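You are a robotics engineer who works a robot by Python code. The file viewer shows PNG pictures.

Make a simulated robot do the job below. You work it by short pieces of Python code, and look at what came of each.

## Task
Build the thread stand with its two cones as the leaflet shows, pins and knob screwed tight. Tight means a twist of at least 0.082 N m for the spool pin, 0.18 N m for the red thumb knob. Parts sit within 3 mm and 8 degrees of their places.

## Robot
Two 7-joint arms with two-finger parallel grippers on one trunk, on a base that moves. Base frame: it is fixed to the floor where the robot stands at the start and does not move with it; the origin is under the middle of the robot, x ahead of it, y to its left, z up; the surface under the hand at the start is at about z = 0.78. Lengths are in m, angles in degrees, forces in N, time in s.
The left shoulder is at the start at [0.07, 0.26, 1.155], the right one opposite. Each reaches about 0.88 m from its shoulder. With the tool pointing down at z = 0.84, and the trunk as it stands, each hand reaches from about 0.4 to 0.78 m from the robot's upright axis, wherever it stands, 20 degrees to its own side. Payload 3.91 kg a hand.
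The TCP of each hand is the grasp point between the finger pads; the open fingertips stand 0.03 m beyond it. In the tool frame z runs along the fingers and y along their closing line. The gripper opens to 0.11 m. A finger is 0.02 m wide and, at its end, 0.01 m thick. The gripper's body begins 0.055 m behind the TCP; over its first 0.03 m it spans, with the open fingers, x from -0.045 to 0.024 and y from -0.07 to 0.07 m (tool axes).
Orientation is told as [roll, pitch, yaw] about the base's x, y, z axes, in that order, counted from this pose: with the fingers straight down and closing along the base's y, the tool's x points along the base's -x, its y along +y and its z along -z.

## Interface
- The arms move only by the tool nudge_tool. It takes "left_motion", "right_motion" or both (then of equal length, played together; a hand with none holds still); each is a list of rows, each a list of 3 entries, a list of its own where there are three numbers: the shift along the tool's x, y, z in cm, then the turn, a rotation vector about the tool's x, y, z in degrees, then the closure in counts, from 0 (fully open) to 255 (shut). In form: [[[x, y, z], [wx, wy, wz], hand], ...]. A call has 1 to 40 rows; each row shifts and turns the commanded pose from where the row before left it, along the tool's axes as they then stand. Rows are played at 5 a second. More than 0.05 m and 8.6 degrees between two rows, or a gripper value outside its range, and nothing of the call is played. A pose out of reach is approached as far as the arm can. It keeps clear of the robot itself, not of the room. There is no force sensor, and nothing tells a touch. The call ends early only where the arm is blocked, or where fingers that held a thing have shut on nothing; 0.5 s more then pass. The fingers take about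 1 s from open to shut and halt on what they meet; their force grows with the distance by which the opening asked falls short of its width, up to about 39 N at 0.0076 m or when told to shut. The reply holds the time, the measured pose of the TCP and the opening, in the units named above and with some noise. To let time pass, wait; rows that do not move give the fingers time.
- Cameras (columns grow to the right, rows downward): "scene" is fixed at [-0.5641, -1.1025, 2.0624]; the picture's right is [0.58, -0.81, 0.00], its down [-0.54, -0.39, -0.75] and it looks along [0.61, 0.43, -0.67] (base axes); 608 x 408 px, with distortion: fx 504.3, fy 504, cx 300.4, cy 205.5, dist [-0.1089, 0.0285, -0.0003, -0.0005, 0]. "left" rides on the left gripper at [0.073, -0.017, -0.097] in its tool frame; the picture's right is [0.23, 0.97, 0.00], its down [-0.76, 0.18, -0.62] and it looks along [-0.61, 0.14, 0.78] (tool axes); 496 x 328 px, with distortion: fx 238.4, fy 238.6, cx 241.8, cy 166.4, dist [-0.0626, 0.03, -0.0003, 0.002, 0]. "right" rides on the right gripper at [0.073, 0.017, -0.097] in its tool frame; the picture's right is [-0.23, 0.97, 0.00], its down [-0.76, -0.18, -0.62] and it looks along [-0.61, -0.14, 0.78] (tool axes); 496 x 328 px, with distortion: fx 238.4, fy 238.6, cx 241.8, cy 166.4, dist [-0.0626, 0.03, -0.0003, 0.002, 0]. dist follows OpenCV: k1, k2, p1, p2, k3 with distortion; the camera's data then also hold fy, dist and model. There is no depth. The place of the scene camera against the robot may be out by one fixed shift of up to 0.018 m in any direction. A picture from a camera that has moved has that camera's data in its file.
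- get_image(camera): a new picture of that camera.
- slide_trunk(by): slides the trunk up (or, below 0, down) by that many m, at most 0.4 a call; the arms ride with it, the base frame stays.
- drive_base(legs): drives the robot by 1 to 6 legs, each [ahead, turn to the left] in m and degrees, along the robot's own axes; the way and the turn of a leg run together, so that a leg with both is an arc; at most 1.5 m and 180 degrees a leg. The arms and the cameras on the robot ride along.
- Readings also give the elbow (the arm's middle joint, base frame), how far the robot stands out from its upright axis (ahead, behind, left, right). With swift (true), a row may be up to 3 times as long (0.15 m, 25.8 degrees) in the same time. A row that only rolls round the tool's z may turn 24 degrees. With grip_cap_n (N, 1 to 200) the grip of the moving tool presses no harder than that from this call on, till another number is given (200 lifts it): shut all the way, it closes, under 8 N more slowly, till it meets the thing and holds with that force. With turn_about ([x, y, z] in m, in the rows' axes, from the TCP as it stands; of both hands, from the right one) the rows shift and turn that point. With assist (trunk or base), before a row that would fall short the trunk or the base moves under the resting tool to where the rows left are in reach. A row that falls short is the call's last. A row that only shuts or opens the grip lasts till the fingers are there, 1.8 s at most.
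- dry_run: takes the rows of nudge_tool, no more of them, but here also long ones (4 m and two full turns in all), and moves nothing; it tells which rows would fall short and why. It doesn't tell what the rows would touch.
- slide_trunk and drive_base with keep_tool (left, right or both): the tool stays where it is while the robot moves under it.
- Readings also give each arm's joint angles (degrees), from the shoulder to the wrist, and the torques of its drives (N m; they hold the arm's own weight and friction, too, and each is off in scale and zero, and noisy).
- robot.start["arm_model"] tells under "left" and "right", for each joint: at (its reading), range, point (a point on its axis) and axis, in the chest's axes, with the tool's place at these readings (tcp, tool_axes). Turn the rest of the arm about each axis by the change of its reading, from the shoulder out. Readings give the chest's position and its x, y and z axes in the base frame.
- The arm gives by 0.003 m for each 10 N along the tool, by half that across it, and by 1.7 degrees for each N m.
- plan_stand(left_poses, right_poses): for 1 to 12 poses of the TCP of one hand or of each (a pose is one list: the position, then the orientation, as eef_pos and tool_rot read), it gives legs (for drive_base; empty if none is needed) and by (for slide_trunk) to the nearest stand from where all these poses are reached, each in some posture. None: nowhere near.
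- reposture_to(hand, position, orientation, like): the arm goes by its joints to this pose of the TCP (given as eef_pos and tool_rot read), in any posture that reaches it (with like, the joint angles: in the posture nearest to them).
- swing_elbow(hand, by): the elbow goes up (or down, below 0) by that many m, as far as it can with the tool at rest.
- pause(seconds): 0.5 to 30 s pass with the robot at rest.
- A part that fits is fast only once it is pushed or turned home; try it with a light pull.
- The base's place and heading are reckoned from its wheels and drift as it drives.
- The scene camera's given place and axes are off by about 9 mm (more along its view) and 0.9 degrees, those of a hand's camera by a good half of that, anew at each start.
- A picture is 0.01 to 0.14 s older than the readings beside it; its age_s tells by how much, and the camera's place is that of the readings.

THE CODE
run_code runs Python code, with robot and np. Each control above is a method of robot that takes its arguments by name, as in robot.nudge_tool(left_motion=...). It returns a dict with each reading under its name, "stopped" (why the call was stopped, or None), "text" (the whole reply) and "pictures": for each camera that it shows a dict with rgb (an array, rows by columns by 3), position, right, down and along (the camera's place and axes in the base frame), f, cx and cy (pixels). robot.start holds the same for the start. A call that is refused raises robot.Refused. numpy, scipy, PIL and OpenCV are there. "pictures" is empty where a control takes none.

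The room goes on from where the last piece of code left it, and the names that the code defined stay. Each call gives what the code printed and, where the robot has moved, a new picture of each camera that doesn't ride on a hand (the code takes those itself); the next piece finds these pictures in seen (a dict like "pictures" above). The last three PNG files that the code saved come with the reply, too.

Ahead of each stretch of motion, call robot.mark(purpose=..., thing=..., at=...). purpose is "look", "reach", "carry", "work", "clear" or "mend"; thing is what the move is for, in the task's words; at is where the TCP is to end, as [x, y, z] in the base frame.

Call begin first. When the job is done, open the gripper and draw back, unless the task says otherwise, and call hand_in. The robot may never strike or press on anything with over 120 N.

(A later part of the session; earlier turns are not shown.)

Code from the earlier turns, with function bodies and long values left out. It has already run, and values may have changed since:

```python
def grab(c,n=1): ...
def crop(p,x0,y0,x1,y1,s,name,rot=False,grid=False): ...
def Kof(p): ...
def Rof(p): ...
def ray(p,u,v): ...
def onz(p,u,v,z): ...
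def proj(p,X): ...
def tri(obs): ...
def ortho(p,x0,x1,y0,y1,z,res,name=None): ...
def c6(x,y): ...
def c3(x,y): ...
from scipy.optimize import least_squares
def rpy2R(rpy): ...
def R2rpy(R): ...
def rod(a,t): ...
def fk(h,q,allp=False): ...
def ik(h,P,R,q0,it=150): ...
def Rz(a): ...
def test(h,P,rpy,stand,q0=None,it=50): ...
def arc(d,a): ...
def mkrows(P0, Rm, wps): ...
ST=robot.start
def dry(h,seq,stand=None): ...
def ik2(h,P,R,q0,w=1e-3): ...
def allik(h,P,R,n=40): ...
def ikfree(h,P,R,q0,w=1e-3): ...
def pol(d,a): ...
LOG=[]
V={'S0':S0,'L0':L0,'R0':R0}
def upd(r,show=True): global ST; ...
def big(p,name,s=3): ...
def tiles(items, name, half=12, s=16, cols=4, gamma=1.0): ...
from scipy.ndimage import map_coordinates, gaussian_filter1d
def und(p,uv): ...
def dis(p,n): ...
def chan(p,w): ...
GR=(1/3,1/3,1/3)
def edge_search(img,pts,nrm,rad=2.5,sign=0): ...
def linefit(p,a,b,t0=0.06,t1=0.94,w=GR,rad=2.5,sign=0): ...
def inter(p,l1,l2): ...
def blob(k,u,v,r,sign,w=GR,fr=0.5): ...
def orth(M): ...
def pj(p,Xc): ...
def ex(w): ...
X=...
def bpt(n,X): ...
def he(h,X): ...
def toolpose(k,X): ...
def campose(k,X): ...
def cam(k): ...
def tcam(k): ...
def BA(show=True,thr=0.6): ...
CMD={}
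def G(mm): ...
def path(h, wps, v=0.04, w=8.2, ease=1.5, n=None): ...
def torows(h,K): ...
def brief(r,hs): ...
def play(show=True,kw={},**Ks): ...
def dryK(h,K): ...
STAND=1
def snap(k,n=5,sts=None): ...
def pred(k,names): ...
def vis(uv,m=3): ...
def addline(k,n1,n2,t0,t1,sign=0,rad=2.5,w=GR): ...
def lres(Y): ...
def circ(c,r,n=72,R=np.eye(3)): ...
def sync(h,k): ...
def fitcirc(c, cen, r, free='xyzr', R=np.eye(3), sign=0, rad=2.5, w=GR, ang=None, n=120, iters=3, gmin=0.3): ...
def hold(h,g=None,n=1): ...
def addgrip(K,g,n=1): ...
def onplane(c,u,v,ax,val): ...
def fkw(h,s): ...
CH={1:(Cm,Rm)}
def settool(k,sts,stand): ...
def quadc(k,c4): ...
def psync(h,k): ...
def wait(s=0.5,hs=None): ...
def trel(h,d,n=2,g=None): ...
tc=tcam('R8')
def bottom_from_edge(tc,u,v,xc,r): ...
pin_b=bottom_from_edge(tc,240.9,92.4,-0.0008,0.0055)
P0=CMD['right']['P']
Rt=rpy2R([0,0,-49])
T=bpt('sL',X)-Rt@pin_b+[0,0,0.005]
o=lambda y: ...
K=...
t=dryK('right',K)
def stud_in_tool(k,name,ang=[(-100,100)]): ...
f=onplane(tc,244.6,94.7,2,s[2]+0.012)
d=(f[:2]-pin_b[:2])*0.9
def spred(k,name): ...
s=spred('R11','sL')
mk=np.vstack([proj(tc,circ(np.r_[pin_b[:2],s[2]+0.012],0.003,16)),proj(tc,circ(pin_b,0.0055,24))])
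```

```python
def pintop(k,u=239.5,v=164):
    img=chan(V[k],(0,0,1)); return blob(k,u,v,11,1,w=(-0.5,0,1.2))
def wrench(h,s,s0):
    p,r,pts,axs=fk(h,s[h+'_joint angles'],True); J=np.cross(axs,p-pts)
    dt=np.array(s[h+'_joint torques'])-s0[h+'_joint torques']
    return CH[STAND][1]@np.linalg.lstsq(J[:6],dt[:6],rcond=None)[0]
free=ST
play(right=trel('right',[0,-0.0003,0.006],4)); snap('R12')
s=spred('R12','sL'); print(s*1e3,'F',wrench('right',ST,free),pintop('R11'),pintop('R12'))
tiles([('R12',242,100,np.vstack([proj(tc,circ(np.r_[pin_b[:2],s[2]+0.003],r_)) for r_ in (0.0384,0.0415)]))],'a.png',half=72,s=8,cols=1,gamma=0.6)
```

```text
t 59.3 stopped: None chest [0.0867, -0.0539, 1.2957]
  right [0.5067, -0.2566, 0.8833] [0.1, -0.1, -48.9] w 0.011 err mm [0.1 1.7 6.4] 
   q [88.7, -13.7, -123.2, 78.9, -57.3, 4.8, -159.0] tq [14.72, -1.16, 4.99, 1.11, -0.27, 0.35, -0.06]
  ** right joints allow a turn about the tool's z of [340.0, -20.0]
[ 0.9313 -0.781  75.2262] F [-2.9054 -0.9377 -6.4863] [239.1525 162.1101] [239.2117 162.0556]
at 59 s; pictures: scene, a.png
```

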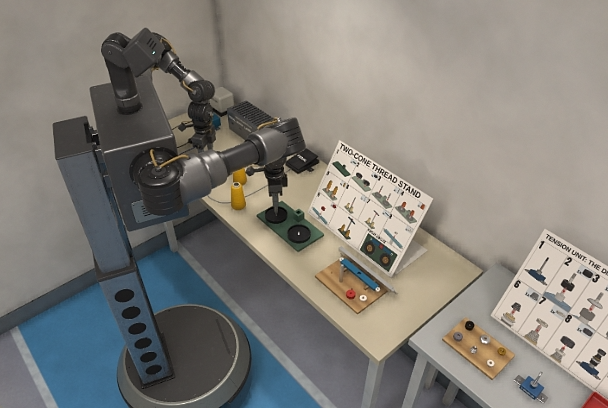

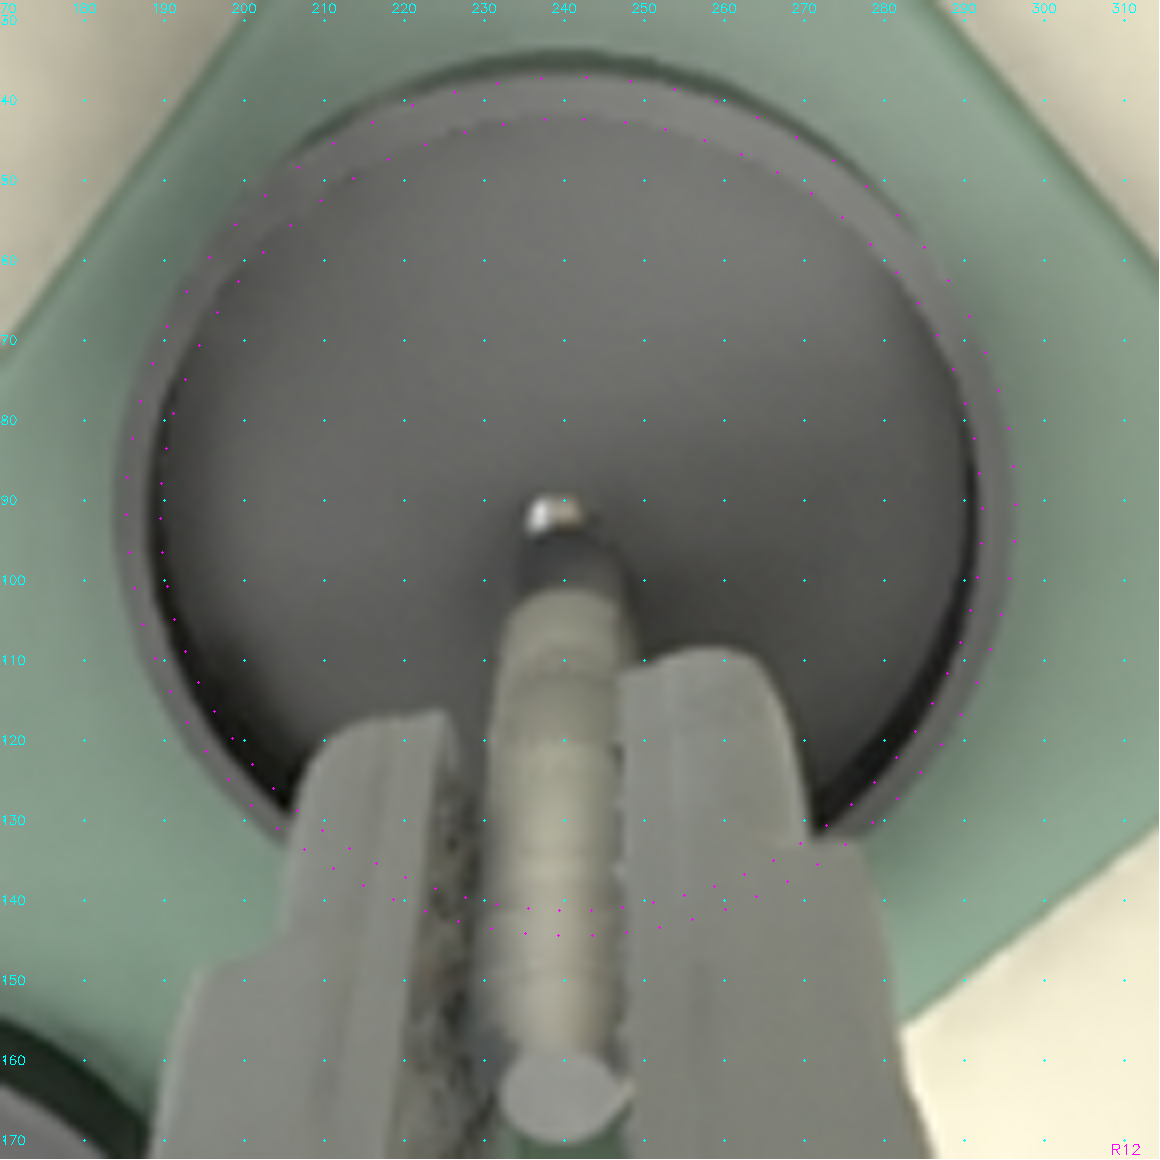

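```python
def fitmodel(c,cen,circs,free='xyz',R=np.eye(3),rad=2.5,n=120,iters=3,gmin=0.25):
    # circs: (radius, dz, angle ranges, sign, channel); all coaxial
    x=np.array(cen,float)*1e3; idx=['xyz'.index(a) for a in free]; t=np.linspace(0,360,n,endpoint=False); Rc=Rof(c); o=np.array(c['position']); nz=R[:,2]
    for i in range(iters):
        E=[];RR=[];DZ=[]
        for r,dz,ang,sign,w in circs:
            m=np.any([((t-a)%360)<=(b-a) for a,b in ang],0)
            uv=proj(c,circ(x/1e3+nz*dz,r,n,R)); tg=np.roll(uv,-1,0)-np.roll(uv,1,0); nr=np.c_[tg[:,1],-tg[:,0]]; nr/=np.linalg.norm(nr,axis=1)[:,None]
            nr*=np.sign(((uv-uv.mean(0))*nr).sum(1))[:,None]; m&=(uv[:,0]>3)&(uv[:,1]>3)&(uv[:,0]<492)
            e,g=edge_search(chan(c,w),uv[m],nr[m],rad if i==0 else min(rad,1.3),sign); e=e[g>max(0.5,gmin*np.percentile(g,75))]
            E.append(e); RR+=[r]*len(e); DZ+=[dz]*len(e)
        E=np.vstack(E); RR=np.array(RR); DZ=np.array(DZ); D=np.c_[und(c,E),np.ones(len(E))]@Rc.T
        def f(z):
            y=x.copy(); y[idx]=z-1000; C=y/1e3+np.outer(DZ,nz); tt=((C-o)@nz)/(D@nz); Q=o+D*tt[:,None]
            return (np.linalg.norm(Q-C,axis=1)-RR)/tt*c['f']
        s=least_squares(f,x[idx]+1000,loss='soft_l1',f_scale=0.2,xtol=1e-12); x[idx]=s.x-1000
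    return x/1e3,round(np.median(np.abs(s.fun)),2),E
DISH=[(0.0415,0,[(45,115),(-120,-25)],1,GR),(0.0415,0.0123,[(-10,35)],1,GR),(0.0384,0,[(-120,115)],1,GR)]
for k in ('R9','R10','R11','R12'):
    s=spred(k,'sL'); x,m,E=fitmodel(tcam(k),s+[0,0,0.003],DISH); x2,m2,_=fitmodel(tcam(k),s+[0,0,0.003],DISH,'xy'); print(k,s*1e3,x*1e3,m,x2*1e3,m2)
tiles([('R12',242,100,E)],'a.png',half=72,s=8,cols=1,gamma=0.6)
mk=np.vstack([proj(tc,circ(np.r_[pin_b[:2],s[2]+0.012],0.003,16)),proj(tc,circ(pin_b,0.0055,24))])
tiles([('R12',241,94,mk),('R12',241,94),('R8',241,94,mk)],'b.png',half=14,s=18,cols=3,gamma=0.6)
```

```text
R9 [-1.6744 -1.4879 80.8085] [-2.503  -0.6813 81.4385] 0.11 [-2.7867 -1.0526 83.8085] 0.37
R10 [-2.2849  2.3348 75.5622] [-2.5682  2.3841 76.1767] 0.19 [-2.8718  2.0696 78.5622] 0.48
R11 [-0.7112 -0.6164 76.5278] [-0.9562 -0.4926 76.6503] 0.11 [-1.3463 -1.1322 79.5278] 0.4
R12 [ 0.9313 -0.781  75.2262] [ 0.0224 -0.4783 75.4087] 0.1 [-0.2824 -0.9667 78.2262] 0.49
at 59 s; pictures: a.png, b.png
```

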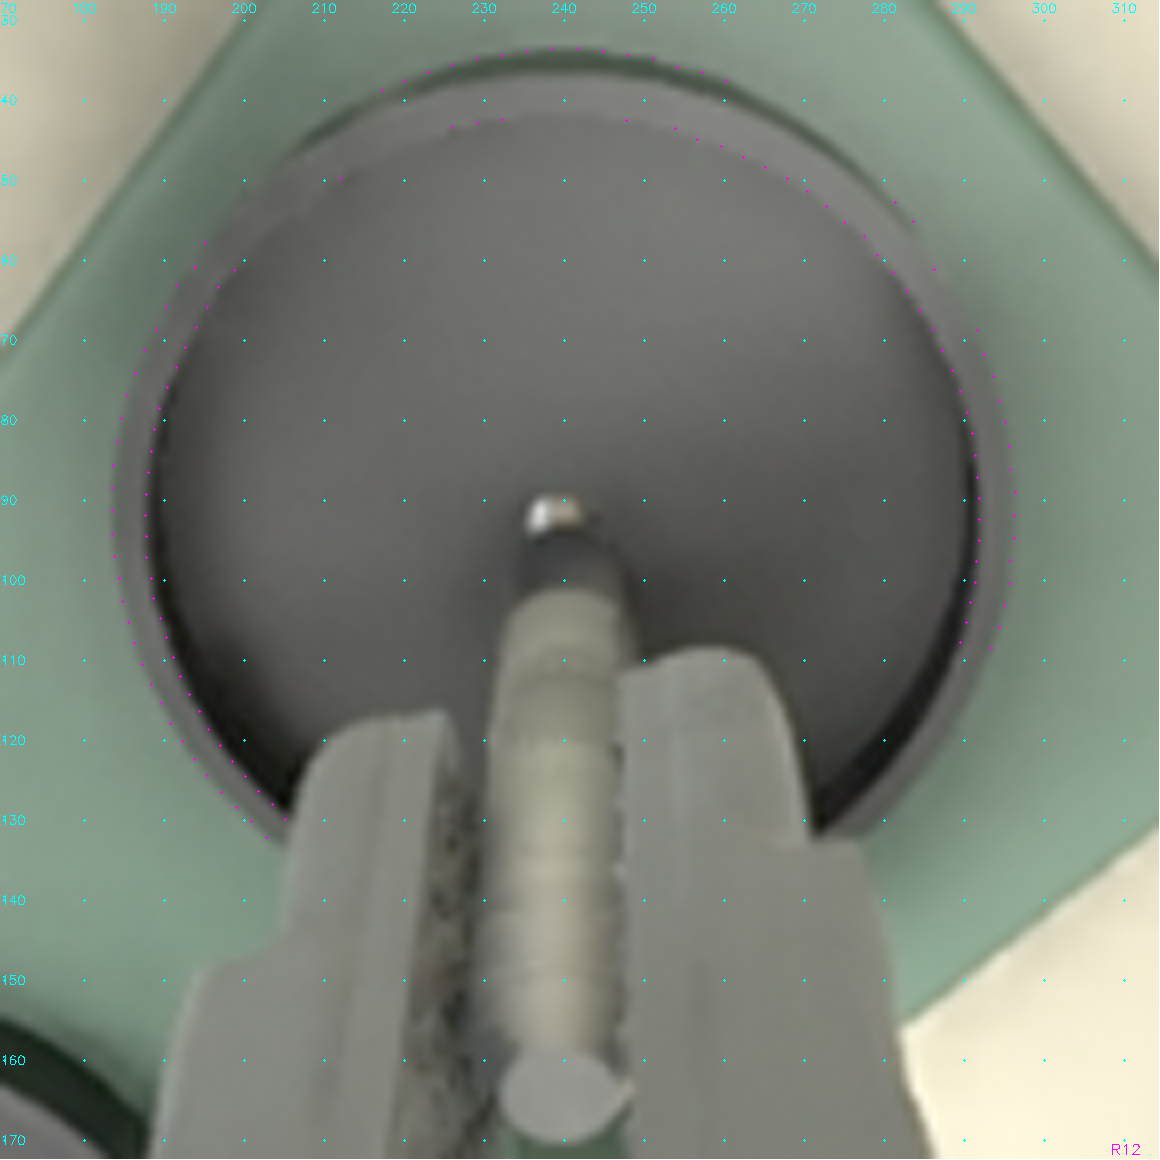

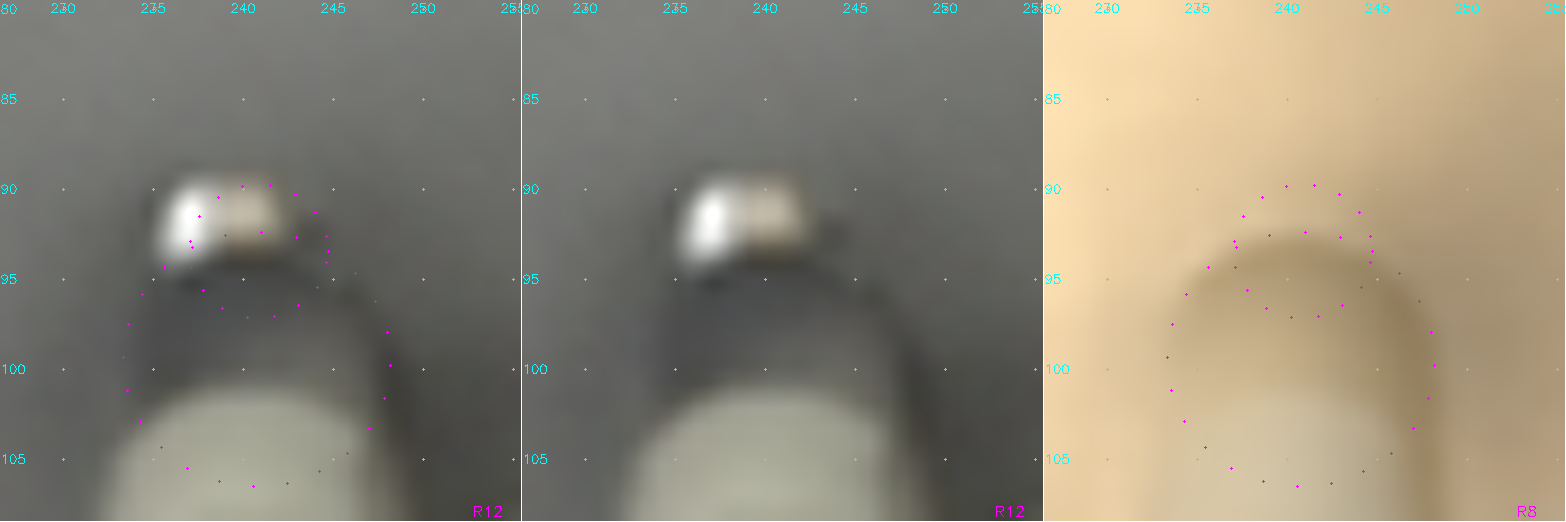

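```python
def screwK(h,deg,piv=(0,0),dz=0,shift=(0,0,0),step=8.4,nshift=2):
    c=CMD[h]; n=int(np.ceil(abs(deg)/step)); pv=np.r_[piv,0]; A=c['P']+c['R']@pv; K=[]
    for i in range(1,n+1):
        R=c['R']@Rz(deg*i/n); o=R2rpy(R); o[2]+=360*np.round((c['o'][2]-deg*i/n-o[2])/360)
        K.append(np.r_[A+c['R']@(np.array(shift)*min(1,i/nshift)+[0,0,dz*i/n])-R@pv,o,c['g']])
    return np.array(K)
def dishfit(k,name):
    s=spred(k,name); x,m,E=fitmodel(tcam(k),s+[0,0,0.0005],DISH,rad=3.0); V[k]['dish']=x; print(k,'pred',np.round(s*1e3,1),'rim',np.round(x*1e3,2),m); return x
play(right=screwK('right',100,(-0.001,0),0,(0.0008,-0.0007,-0.001))); snap('R13')
dishfit('R13','sL'); print('F',wrench('right',ST,free),pintop('R13'))
tiles([('R13',242,110)],'a.png',half=72,s=6,cols=1,gamma=0.6); tiles([('R13',241,94,mk),('R13',241,94)],'b.png',half=14,s=18,cols=2,gamma=0.6)
```

```text
t 62.0 stopped: None chest [0.0875, -0.0555, 1.2963]
  right [0.5073, -0.2563, 0.8782] [-0.1, 0.0, -149.2] w 0.011 err mm [0.2 2.1 0.3] 
   q [78.2, -9.7, -105.4, 73.9, -74.0, -7.4, -69.1] tq [18.23, -2.22, 8.3, 2.17, -0.32, 0.01, -0.05]
  ** right joints allow a turn about the tool's z of [240.0, -120.0]
R13 pred [-0.6 -0.3 71.2] rim [-0.37  0.06 71.56] 0.12
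F [-4.7912  1.0656  5.8491] [238.3805 162.7881]
at 62 s; pictures: scene, a.png, b.png
```

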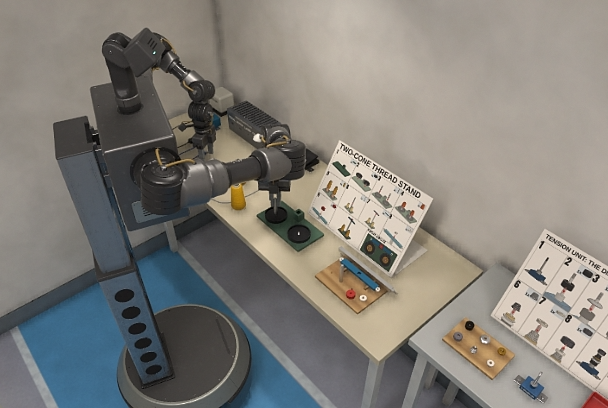

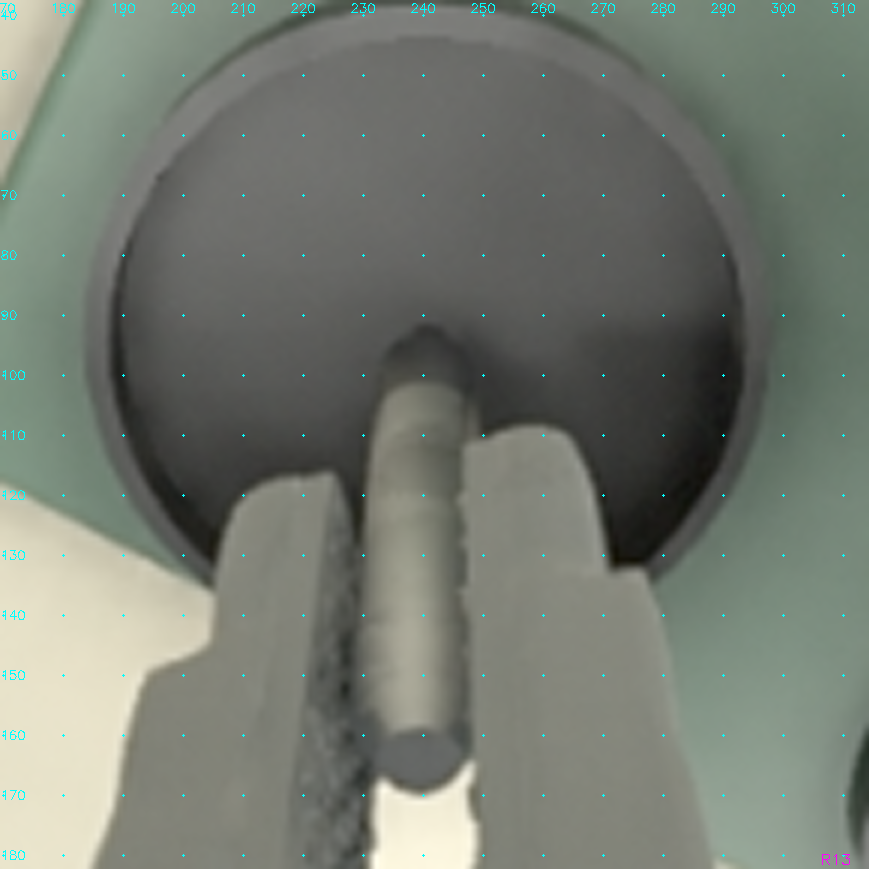

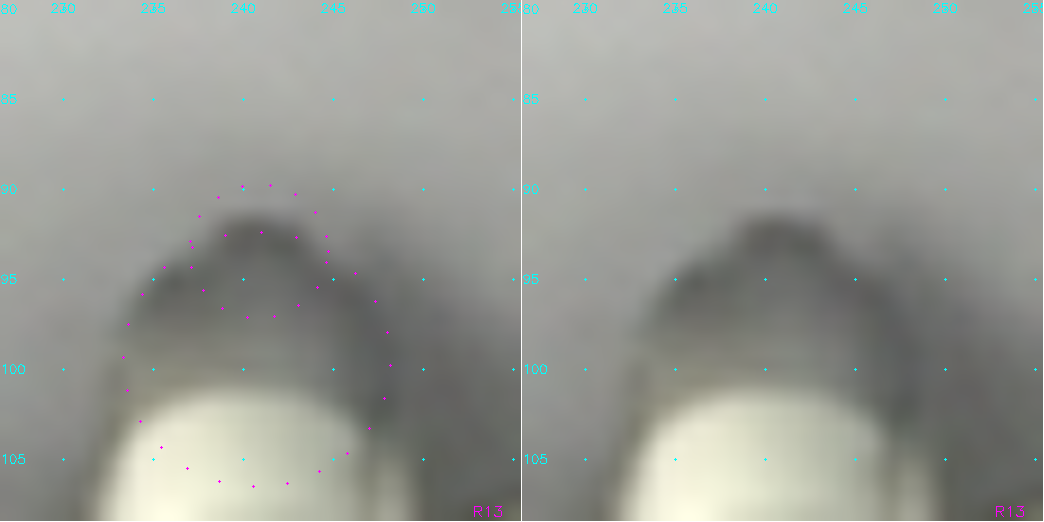

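```python
play(right=screwK('right',110,(-0.001,0),0.001,(0,0,0.002))); snap('R14'); dishfit('R14','sL')
play(right=screwK('right',110,(-0.001,0),0.001)); snap('R15'); dishfit('R15','sL')
tiles([('R14',242,110),('R15',242,110)],'a.png',half=72,s=5,cols=2,gamma=0.6); tiles([('R14',241,94,mk),('R15',241,94,mk),('R13',240,164),('R14',240,164),('R15',240,164)],'b.png',half=14,s=12,cols=5,gamma=0.6)
```

```text
t 65.2 stopped: None chest [0.0876, -0.0551, 1.2963]
  right [0.5068, -0.2568, 0.8767] [0.0, -0.1, 100.7] w 0.011 err mm [0.4 3.1 1.8] 
   q [78.8, -9.7, -107.0, 74.4, -72.4, -6.6, 41.6] tq [18.47, -2.06, 6.89, 0.26, -0.96, -0.4, -0.07]
  ** right joints allow a turn about the tool's z of [130.0, -230.0]
R14 pred [-0.7  0.5 68.6] rim [ 0.01 -0.48 68.5 ] 0.1
t 68.4 stopped: None chest [0.0865, -0.0552, 1.2938]
  right [0.5052, -0.2576, 0.8754] [0.0, 0.0, -9.1] w 0.011 err mm [-0.   1.1  1.5] 
   q [77.3, -9.5, -104.3, 73.8, -74.9, -8.7, 150.5] tq [17.52, -2.86, 7.79, 1.28, -0.29, -0.09, -0.05]
  ** right joints allow a turn about the tool's z of [20.0, -340.0]
R15 pred [-0.6 -0.2 68.2] rim [-1.27 -0.45 68.14] 0.1
at 68 s; pictures: scene, a.png, b.png
```

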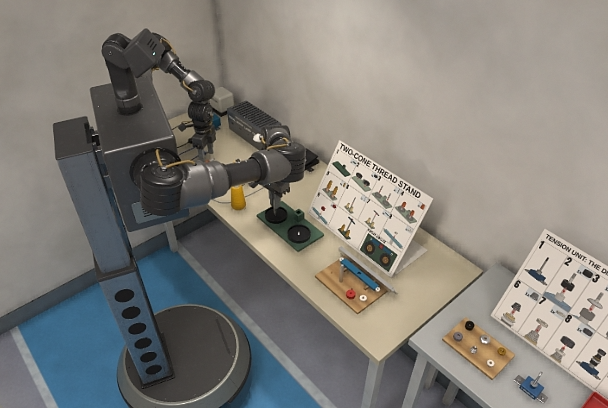

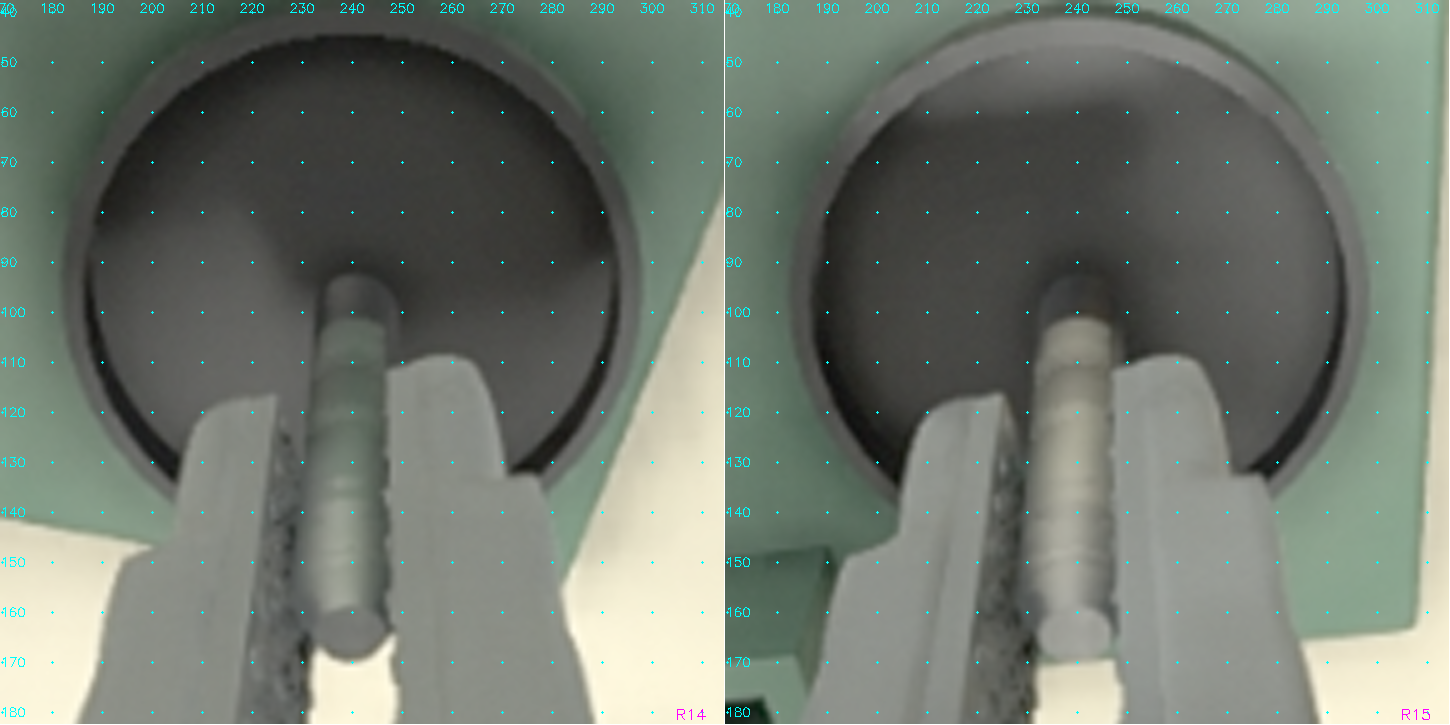

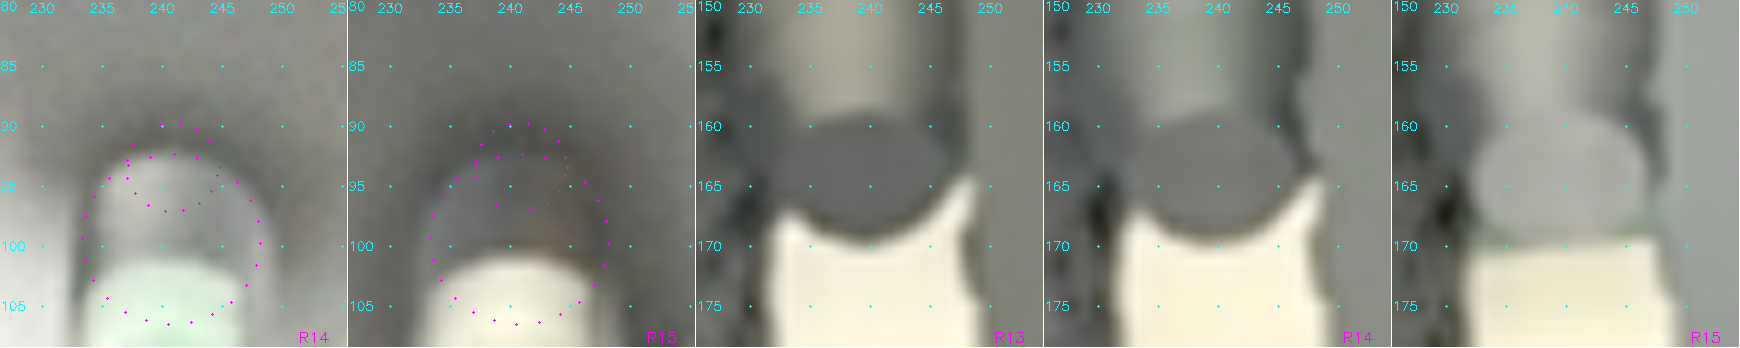

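```python
def rollrows(deg,g,step=24):
    n=int(np.ceil(abs(deg)/step-1e-9)); return [[[0,0,0],[0,0,deg/n],g] for i in range(n)]
def playrows(h,rows,show=True,**kw):
    r=robot.nudge_tool(**{h+'_motion':[[[float(a) for a in x[0]],[float(a) for a in x[1]],float(x[2])] for x in rows]},**kw); c=CMD[h]; P=c['P'].copy(); R=c['R'].copy(); yaw=c['o'][2]
    pv=np.array(kw.get('turn_about',[0,0,0]),float)
    for d,w,g in rows:
        Rn=R@ex(np.array(w,float)); P=P+R@(np.array(d)/100+pv)-Rn@pv; R=Rn; yaw-=w[2]
    o=R2rpy(R); o[2]+=360*np.round((yaw-o[2])/360); CMD[h]={'P':P,'R':R,'o':o,'g':rows[-1][2]}
    upd(r,False)
    if show or r['stopped']: brief(r,[h])
    return r
Z3=[0,0,0]; go=G(19)
playrows('right',[[Z3,Z3,go],[[-0.1,0,0],Z3,go]]+rollrows(-318,go)); snap('R16'); x=dishfit('R16','sL')
tiles([('R16',242,110)],'a.png',half=72,s=6,cols=1,gamma=0.6)
xt,m,e=fitcirc(tc,[x[0],x[1],-0.0033],0.0034,'xy',rad=2.5,sign=-1); print(xt*1e3,m)
tiles([('R16',240,164,e)],'b.png',half=14,s=16,cols=1,gamma=0.8)
print(fitcirc(tcam('R7'),[-0.0006,0.0003,-0.0033],0.0034,'xyr',rad=2,sign=-1)[:2])
```

```text
t 72.3 stopped: None chest [0.0871, -0.0549, 1.2969]
  right [0.5055, -0.2551, 0.8747] [-0.1, 0.0, -50.9] w 0.0191 err mm [-0.7  3.8  0.8] 
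   q [89.6, -15.3, -127.1, 78.7, -53.5, 6.4, -155.1] tq [17.76, -1.1, 7.34, -0.17, -0.34, 0.23, -0.06]
  ** right joints allow a turn about the tool's z of [340.0, -30.0]
R16 pred [-0.8 -1.2 66.8] rim [-0.58 -0.62 67.18] 0.11
[-0.8051 -0.1751 -3.3     3.4   ] 0.3221545889357584
(array([-0.0007,  0.0002, -0.0033,  0.0035]), np.float64(0.11733695157433677))
at 72 s; pictures: scene, a.png, b.png
```

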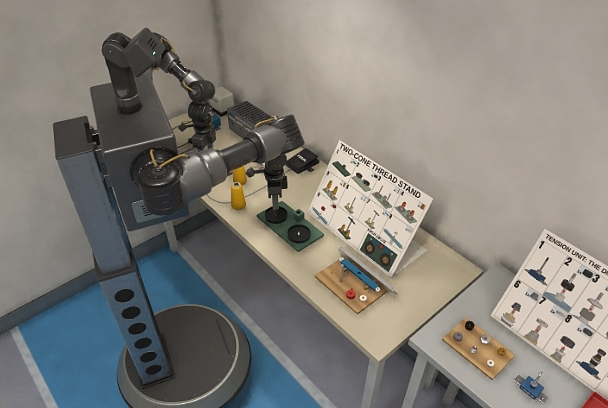

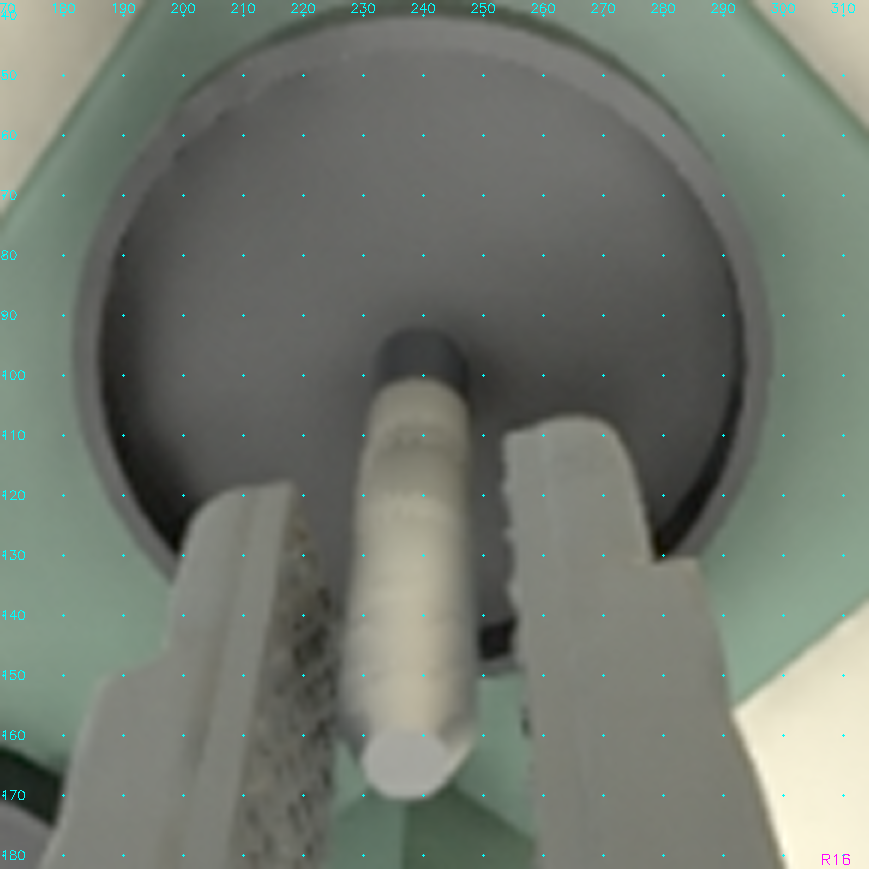

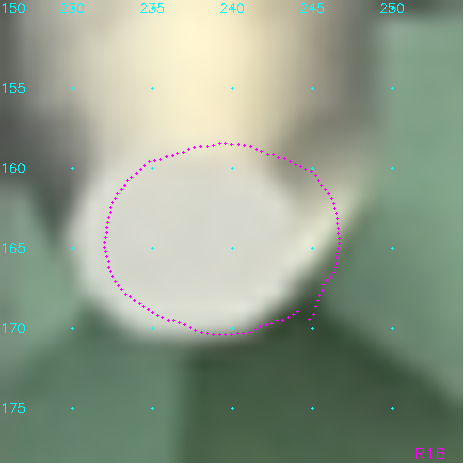

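```python
def tq7(h,n=3):
    l=[ST[h+'_joint torques'][6]]
    for i in range(n): l.append(wait()[h+'_joint torques'][6])
    print('tq7',l,'mean %.3f'%np.mean(l)); return np.mean(l)
print('earlier free readings',[s['right_joint torques'][6] for s in LOG])
robot.mark(purpose='work',thing='screw the left spool pin tight',at=[0.506,-0.2575,0.873])
playrows('right',[[[-0.02,-0.06,0],Z3,go],[Z3,Z3,255],[[0,0,0.06],Z3,255]]+rollrows(318,255,20),grip_cap_n=16); snap('R17'); x=dishfit('R17','sL')
tq7('right',2)
tiles([('R17',242,110)],'a.png',half=72,s=6,cols=1,gamma=0.6); tiles([('R15',240,164),('R16',240,164),('R17',240,164)],'b.png',half=14,s=14,cols=3,gamma=0.8)
```

```text
earlier free readings [-0.06, -0.1, -0.09, -0.1, -0.09, -0.07, -0.07, -0.09, -0.1, -0.07, -0.09, -0.06, -0.06, -0.06, -0.08, -0.06, -0.04, -0.09, -0.12, -0.09, -0.12, -0.08, -0.05, -0.08, -0.16, -0.06, -0.05, -0.07, -0.05, -0.06]
t 77.1 stopped: None chest [0.0878, -0.055, 1.2952]
  right [0.5082, -0.2579, 0.8727] [0.2, -0.1, -9.4] w 0.0114 err mm [ 2.3  1.5 -0.6] 
   q [76.8, -9.5, -103.9, 73.1, -75.0, -9.2, 150.0] tq [18.9, -1.56, 7.63, 1.88, -0.99, 0.0, -0.1]
  ** right joints allow a turn about the tool's z of [20.0, -350.0]
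R17 pred [ 1.6 -0.2 66. ] rim [ 0.86 -0.45 66.05] 0.1
tq7 [-0.1, -0.09, -0.14] mean -0.110
at 78 s; pictures: scene, a.png, b.png
```

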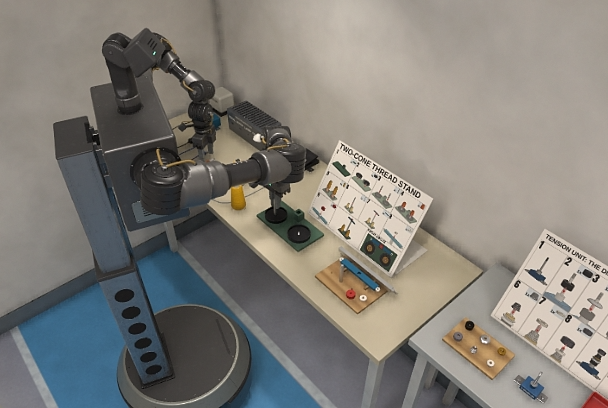

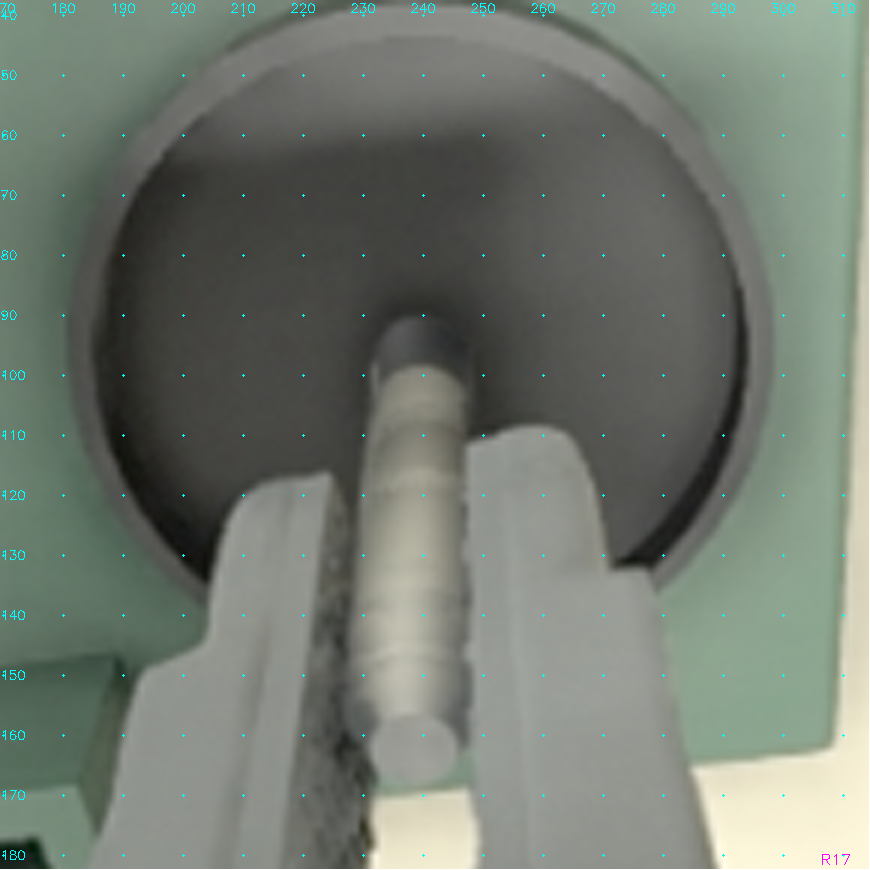

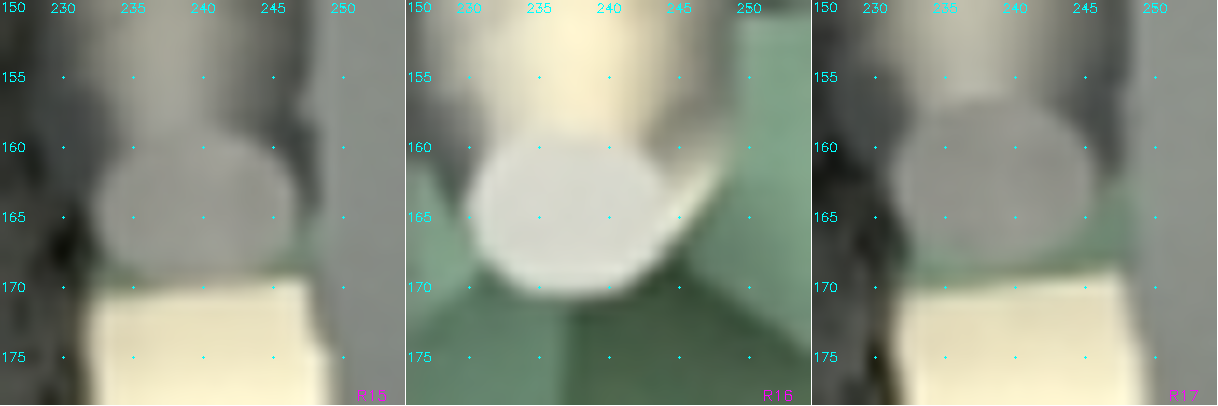

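```python
def stroke(h,deg=318,cap=16,go=G(19),back=None,step=20):
    playrows(h,[[Z3,Z3,go]]+rollrows(-(back or deg),go)+[[Z3,Z3,255]]+rollrows(deg,255,step),grip_cap_n=cap)
stroke('right'); snap('R18'); x=dishfit('R18','sL'); tq7('right',2)
tiles([('R17',242,110),('R18',242,110)],'a.png',half=72,s=5,cols=2,gamma=0.6); tiles([('R15',240,164),('R17',240,164),('R18',240,164)],'b.png',half=14,s=14,cols=3,gamma=0.8)
```

```text
t 86.4 stopped: None chest [0.0872, -0.0548, 1.2962]
  right [0.5078, -0.2578, 0.8728] [0.0, -0.3, -9.6] w 0.0113 err mm [ 1.9  1.6 -0.5] 
   q [75.9, -9.2, -102.6, 72.9, -76.0, -10.4, 149.7] tq [18.43, -0.81, 7.04, 1.37, -1.26, -0.12, -0.14]
  ** right joints allow a turn about the tool's z of [20.0, -350.0]
R18 pred [ 1.3  0.  65.3] rim [ 0.57 -0.43 66.12] 0.11
tq7 [-0.14, -0.15, -0.13] mean -0.140
at 87 s; pictures: scene, a.png, b.png
```

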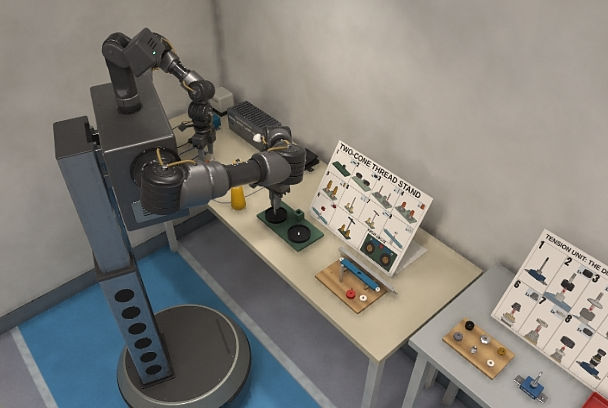

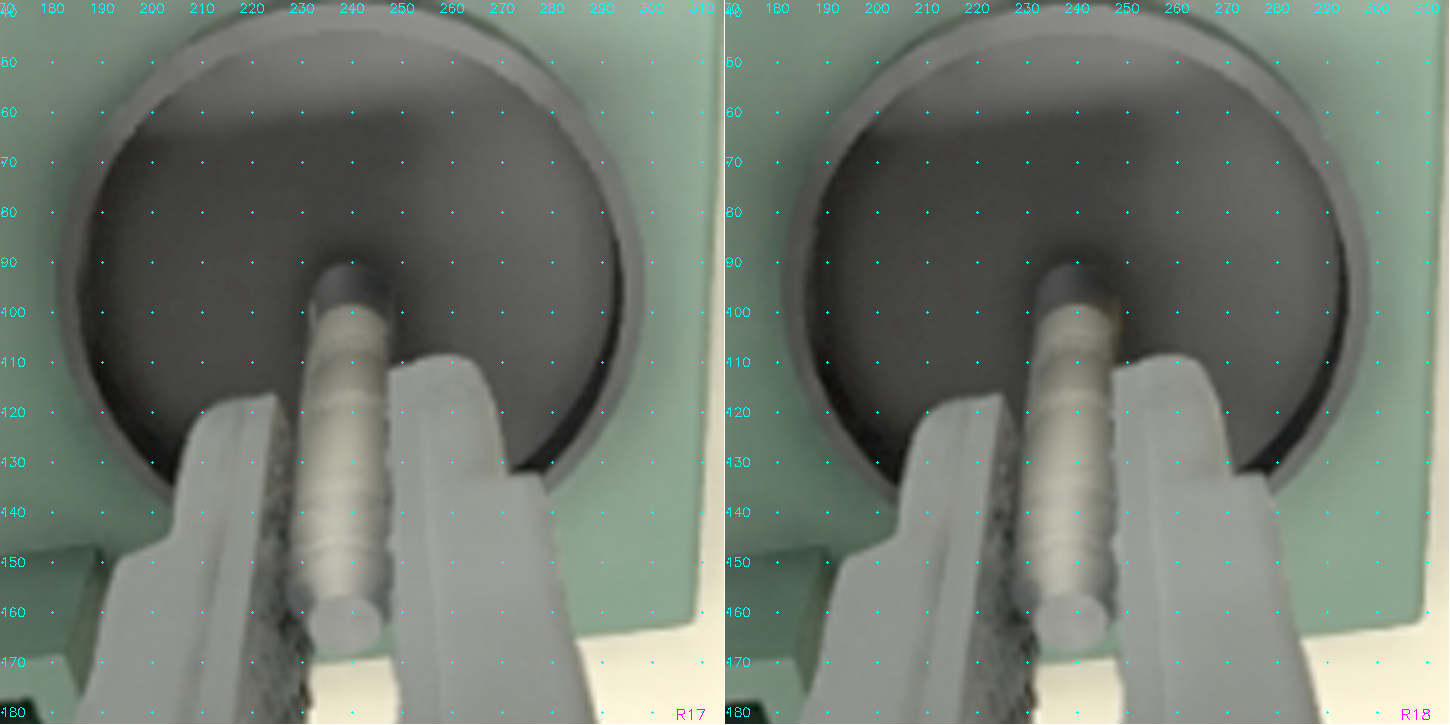

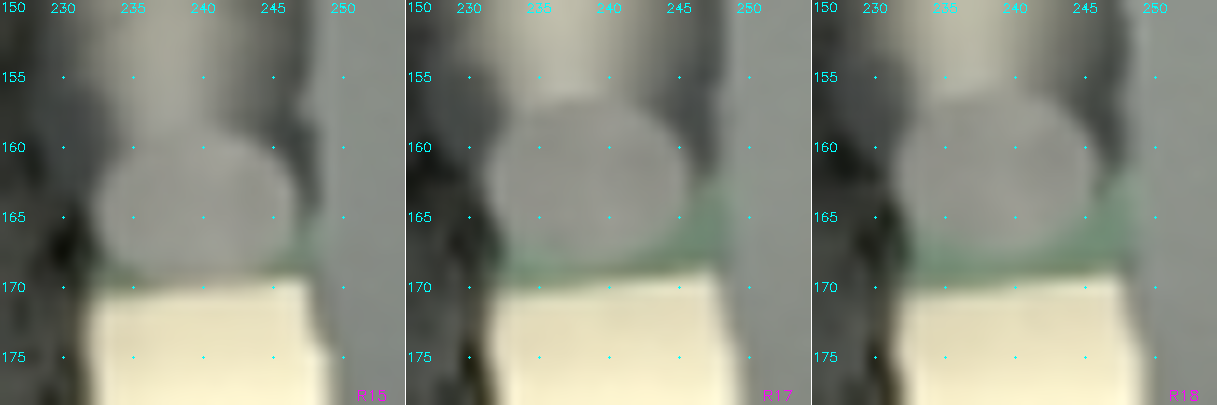

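```python
playrows('right',rollrows(12,255,3)); snap('R19'); x=dishfit('R19','sL'); tq7('right',3)
tiles([('R18',240,130),('R19',240,130)],'a.png',half=44,s=8,cols=2,gamma=0.8)
```

```text
t 88.7 stopped: None chest [0.0874, -0.0547, 1.2962]
  right [0.5077, -0.2581, 0.8727] [0.2, -0.1, -21.7] w 0.0113 err mm [ 1.8  1.3 -0.6] 
   q [74.7, -8.9, -100.3, 72.4, -77.7, -12.2, 160.6] tq [18.85, -0.87, 7.54, 1.58, -1.42, -0.18, 0.0]
  ** right joints allow a turn about the tool's z of [10.0, -360.0]
R19 pred [ 1.2 -0.  65.4] rim [ 0.47 -0.34 66.16] 0.1
tq7 [0.0, -0.11, -0.03, -0.13] mean -0.068
at 90 s; pictures: scene, a.png
```

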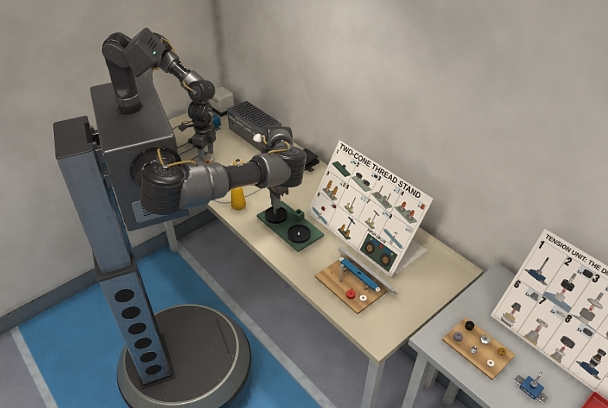

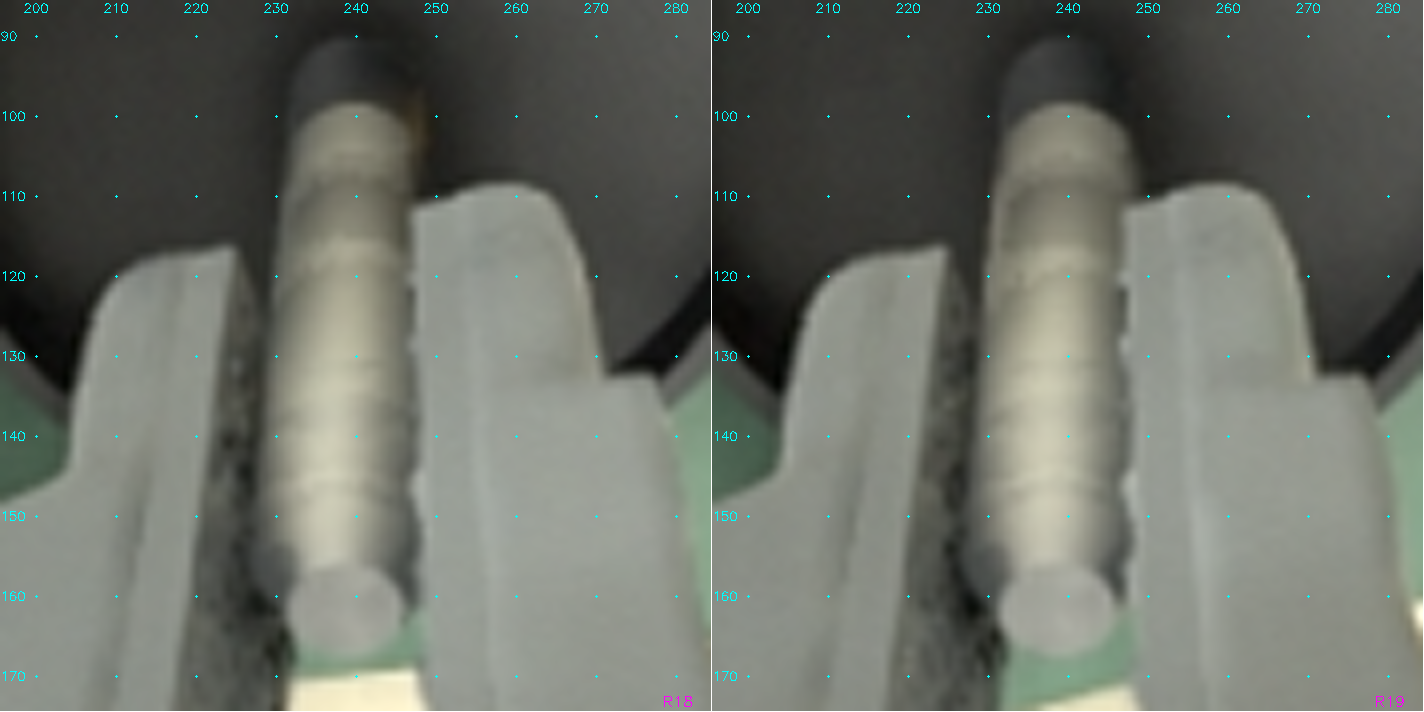

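```python
def topv(k):
    # shift of the pin's ring pattern against view R18, in px down the picture
    a=chan(V[k],GR)[118:160,235:243].mean(1); b=chan(V['R18'],GR)[118:160,235:243].mean(1)
    a=a-gaussian_filter1d(a,2); b=b-gaussian_filter1d(b,2); ss=np.arange(-5,5,0.05); i=np.arange(8,36)
    cc=[np.corrcoef(map_coordinates(a,[i+s_],order=3,mode='nearest'),b[i])[0,1] for s_ in ss]; return round(ss[np.argmax(cc)],2),round(max(cc),2)
print([(k,topv(k)) for k in ('R17','R19')])
playrows('right',[[Z3,Z3,go]]+rollrows(-330,go)+[[Z3,Z3,255]]+rollrows(100,255,20),grip_cap_n=16); snap('R20'); dishfit('R20','sL'); print(topv('R20'))
ks=['R19','R20']
for k in ('R21','R22'):
    if ST['right_joint torques'][6]>0.02: break
    playrows('right',rollrows(109,255,20)); snap(k); dishfit(k,'sL'); print(topv(k)); ks.append(k)
tq7('right',2)
tiles([(k,240,130) for k in ks],'a.png',half=44,s=8,cols=2,gamma=0.8)
```

```text
[('R17', (np.float64(0.65), np.float64(0.96))), ('R19', (np.float64(-0.1), np.float64(0.97)))]
t 96.1 stopped: None chest [0.0873, -0.0546, 1.2942]
  right [0.5045, -0.258, 0.8739] [0.1, -0.3, -151.7] w 0.0114 err mm [-1.4  1.4  0.6] 
   q [79.6, -10.3, -108.9, 74.5, -71.2, -5.3, -65.0] tq [20.28, -2.25, 9.14, 0.03, 0.19, -0.7, -0.07]
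  ** right joints allow a turn about the tool's z of [240.0, -130.0]
R20 pred [ 1.2 -0.1 66.2] rim [ 2.24  0.72 65.97] 0.1
(np.float64(-0.65), np.float64(0.28))
t 97.7 stopped: None chest [0.0869, -0.0539, 1.2948]
  right [0.5055, -0.2545, 0.8734] [0.0, -0.4, 99.5] w 0.0114 err mm [-0.4  4.9  0.1] 
   q [77.6, -9.6, -105.4, 73.8, -73.6, -7.8, 41.9] tq [20.7, 0.1, 7.3, 0.26, -1.18, -0.89, -0.07]
  ** right joints allow a turn about the tool's z of [130.0, -240.0]
R21 pred [ 2.7  0.2 65.8] rim [ 2.59 -0.53 65.82] 0.1
(np.float64(-3.4), np.float64(0.56))
t 99.4 stopped: None chest [0.0873, -0.0546, 1.2952]
  right [0.5076, -0.2566, 0.8731] [0.0, -0.2, -9.8] w 0.0114 err mm [ 1.7  2.8 -0.2] 
   q [76.5, -9.4, -103.6, 73.0, -75.1, -9.4, 150.1] tq [19.07, -1.49, 7.54, 1.51, -1.05, -0.06, -0.03]
  ** right joints allow a turn about the tool's z of [20.0, -350.0]
R22 pred [ 1.4 -0.5 65.3] rim [ 0.72 -0.48 65.39] 0.11
(np.float64(-0.75), np.float64(0.96))
tq7 [-0.03, -0.14, -0.13] mean -0.100
at 100 s; pictures: scene, a.png
```

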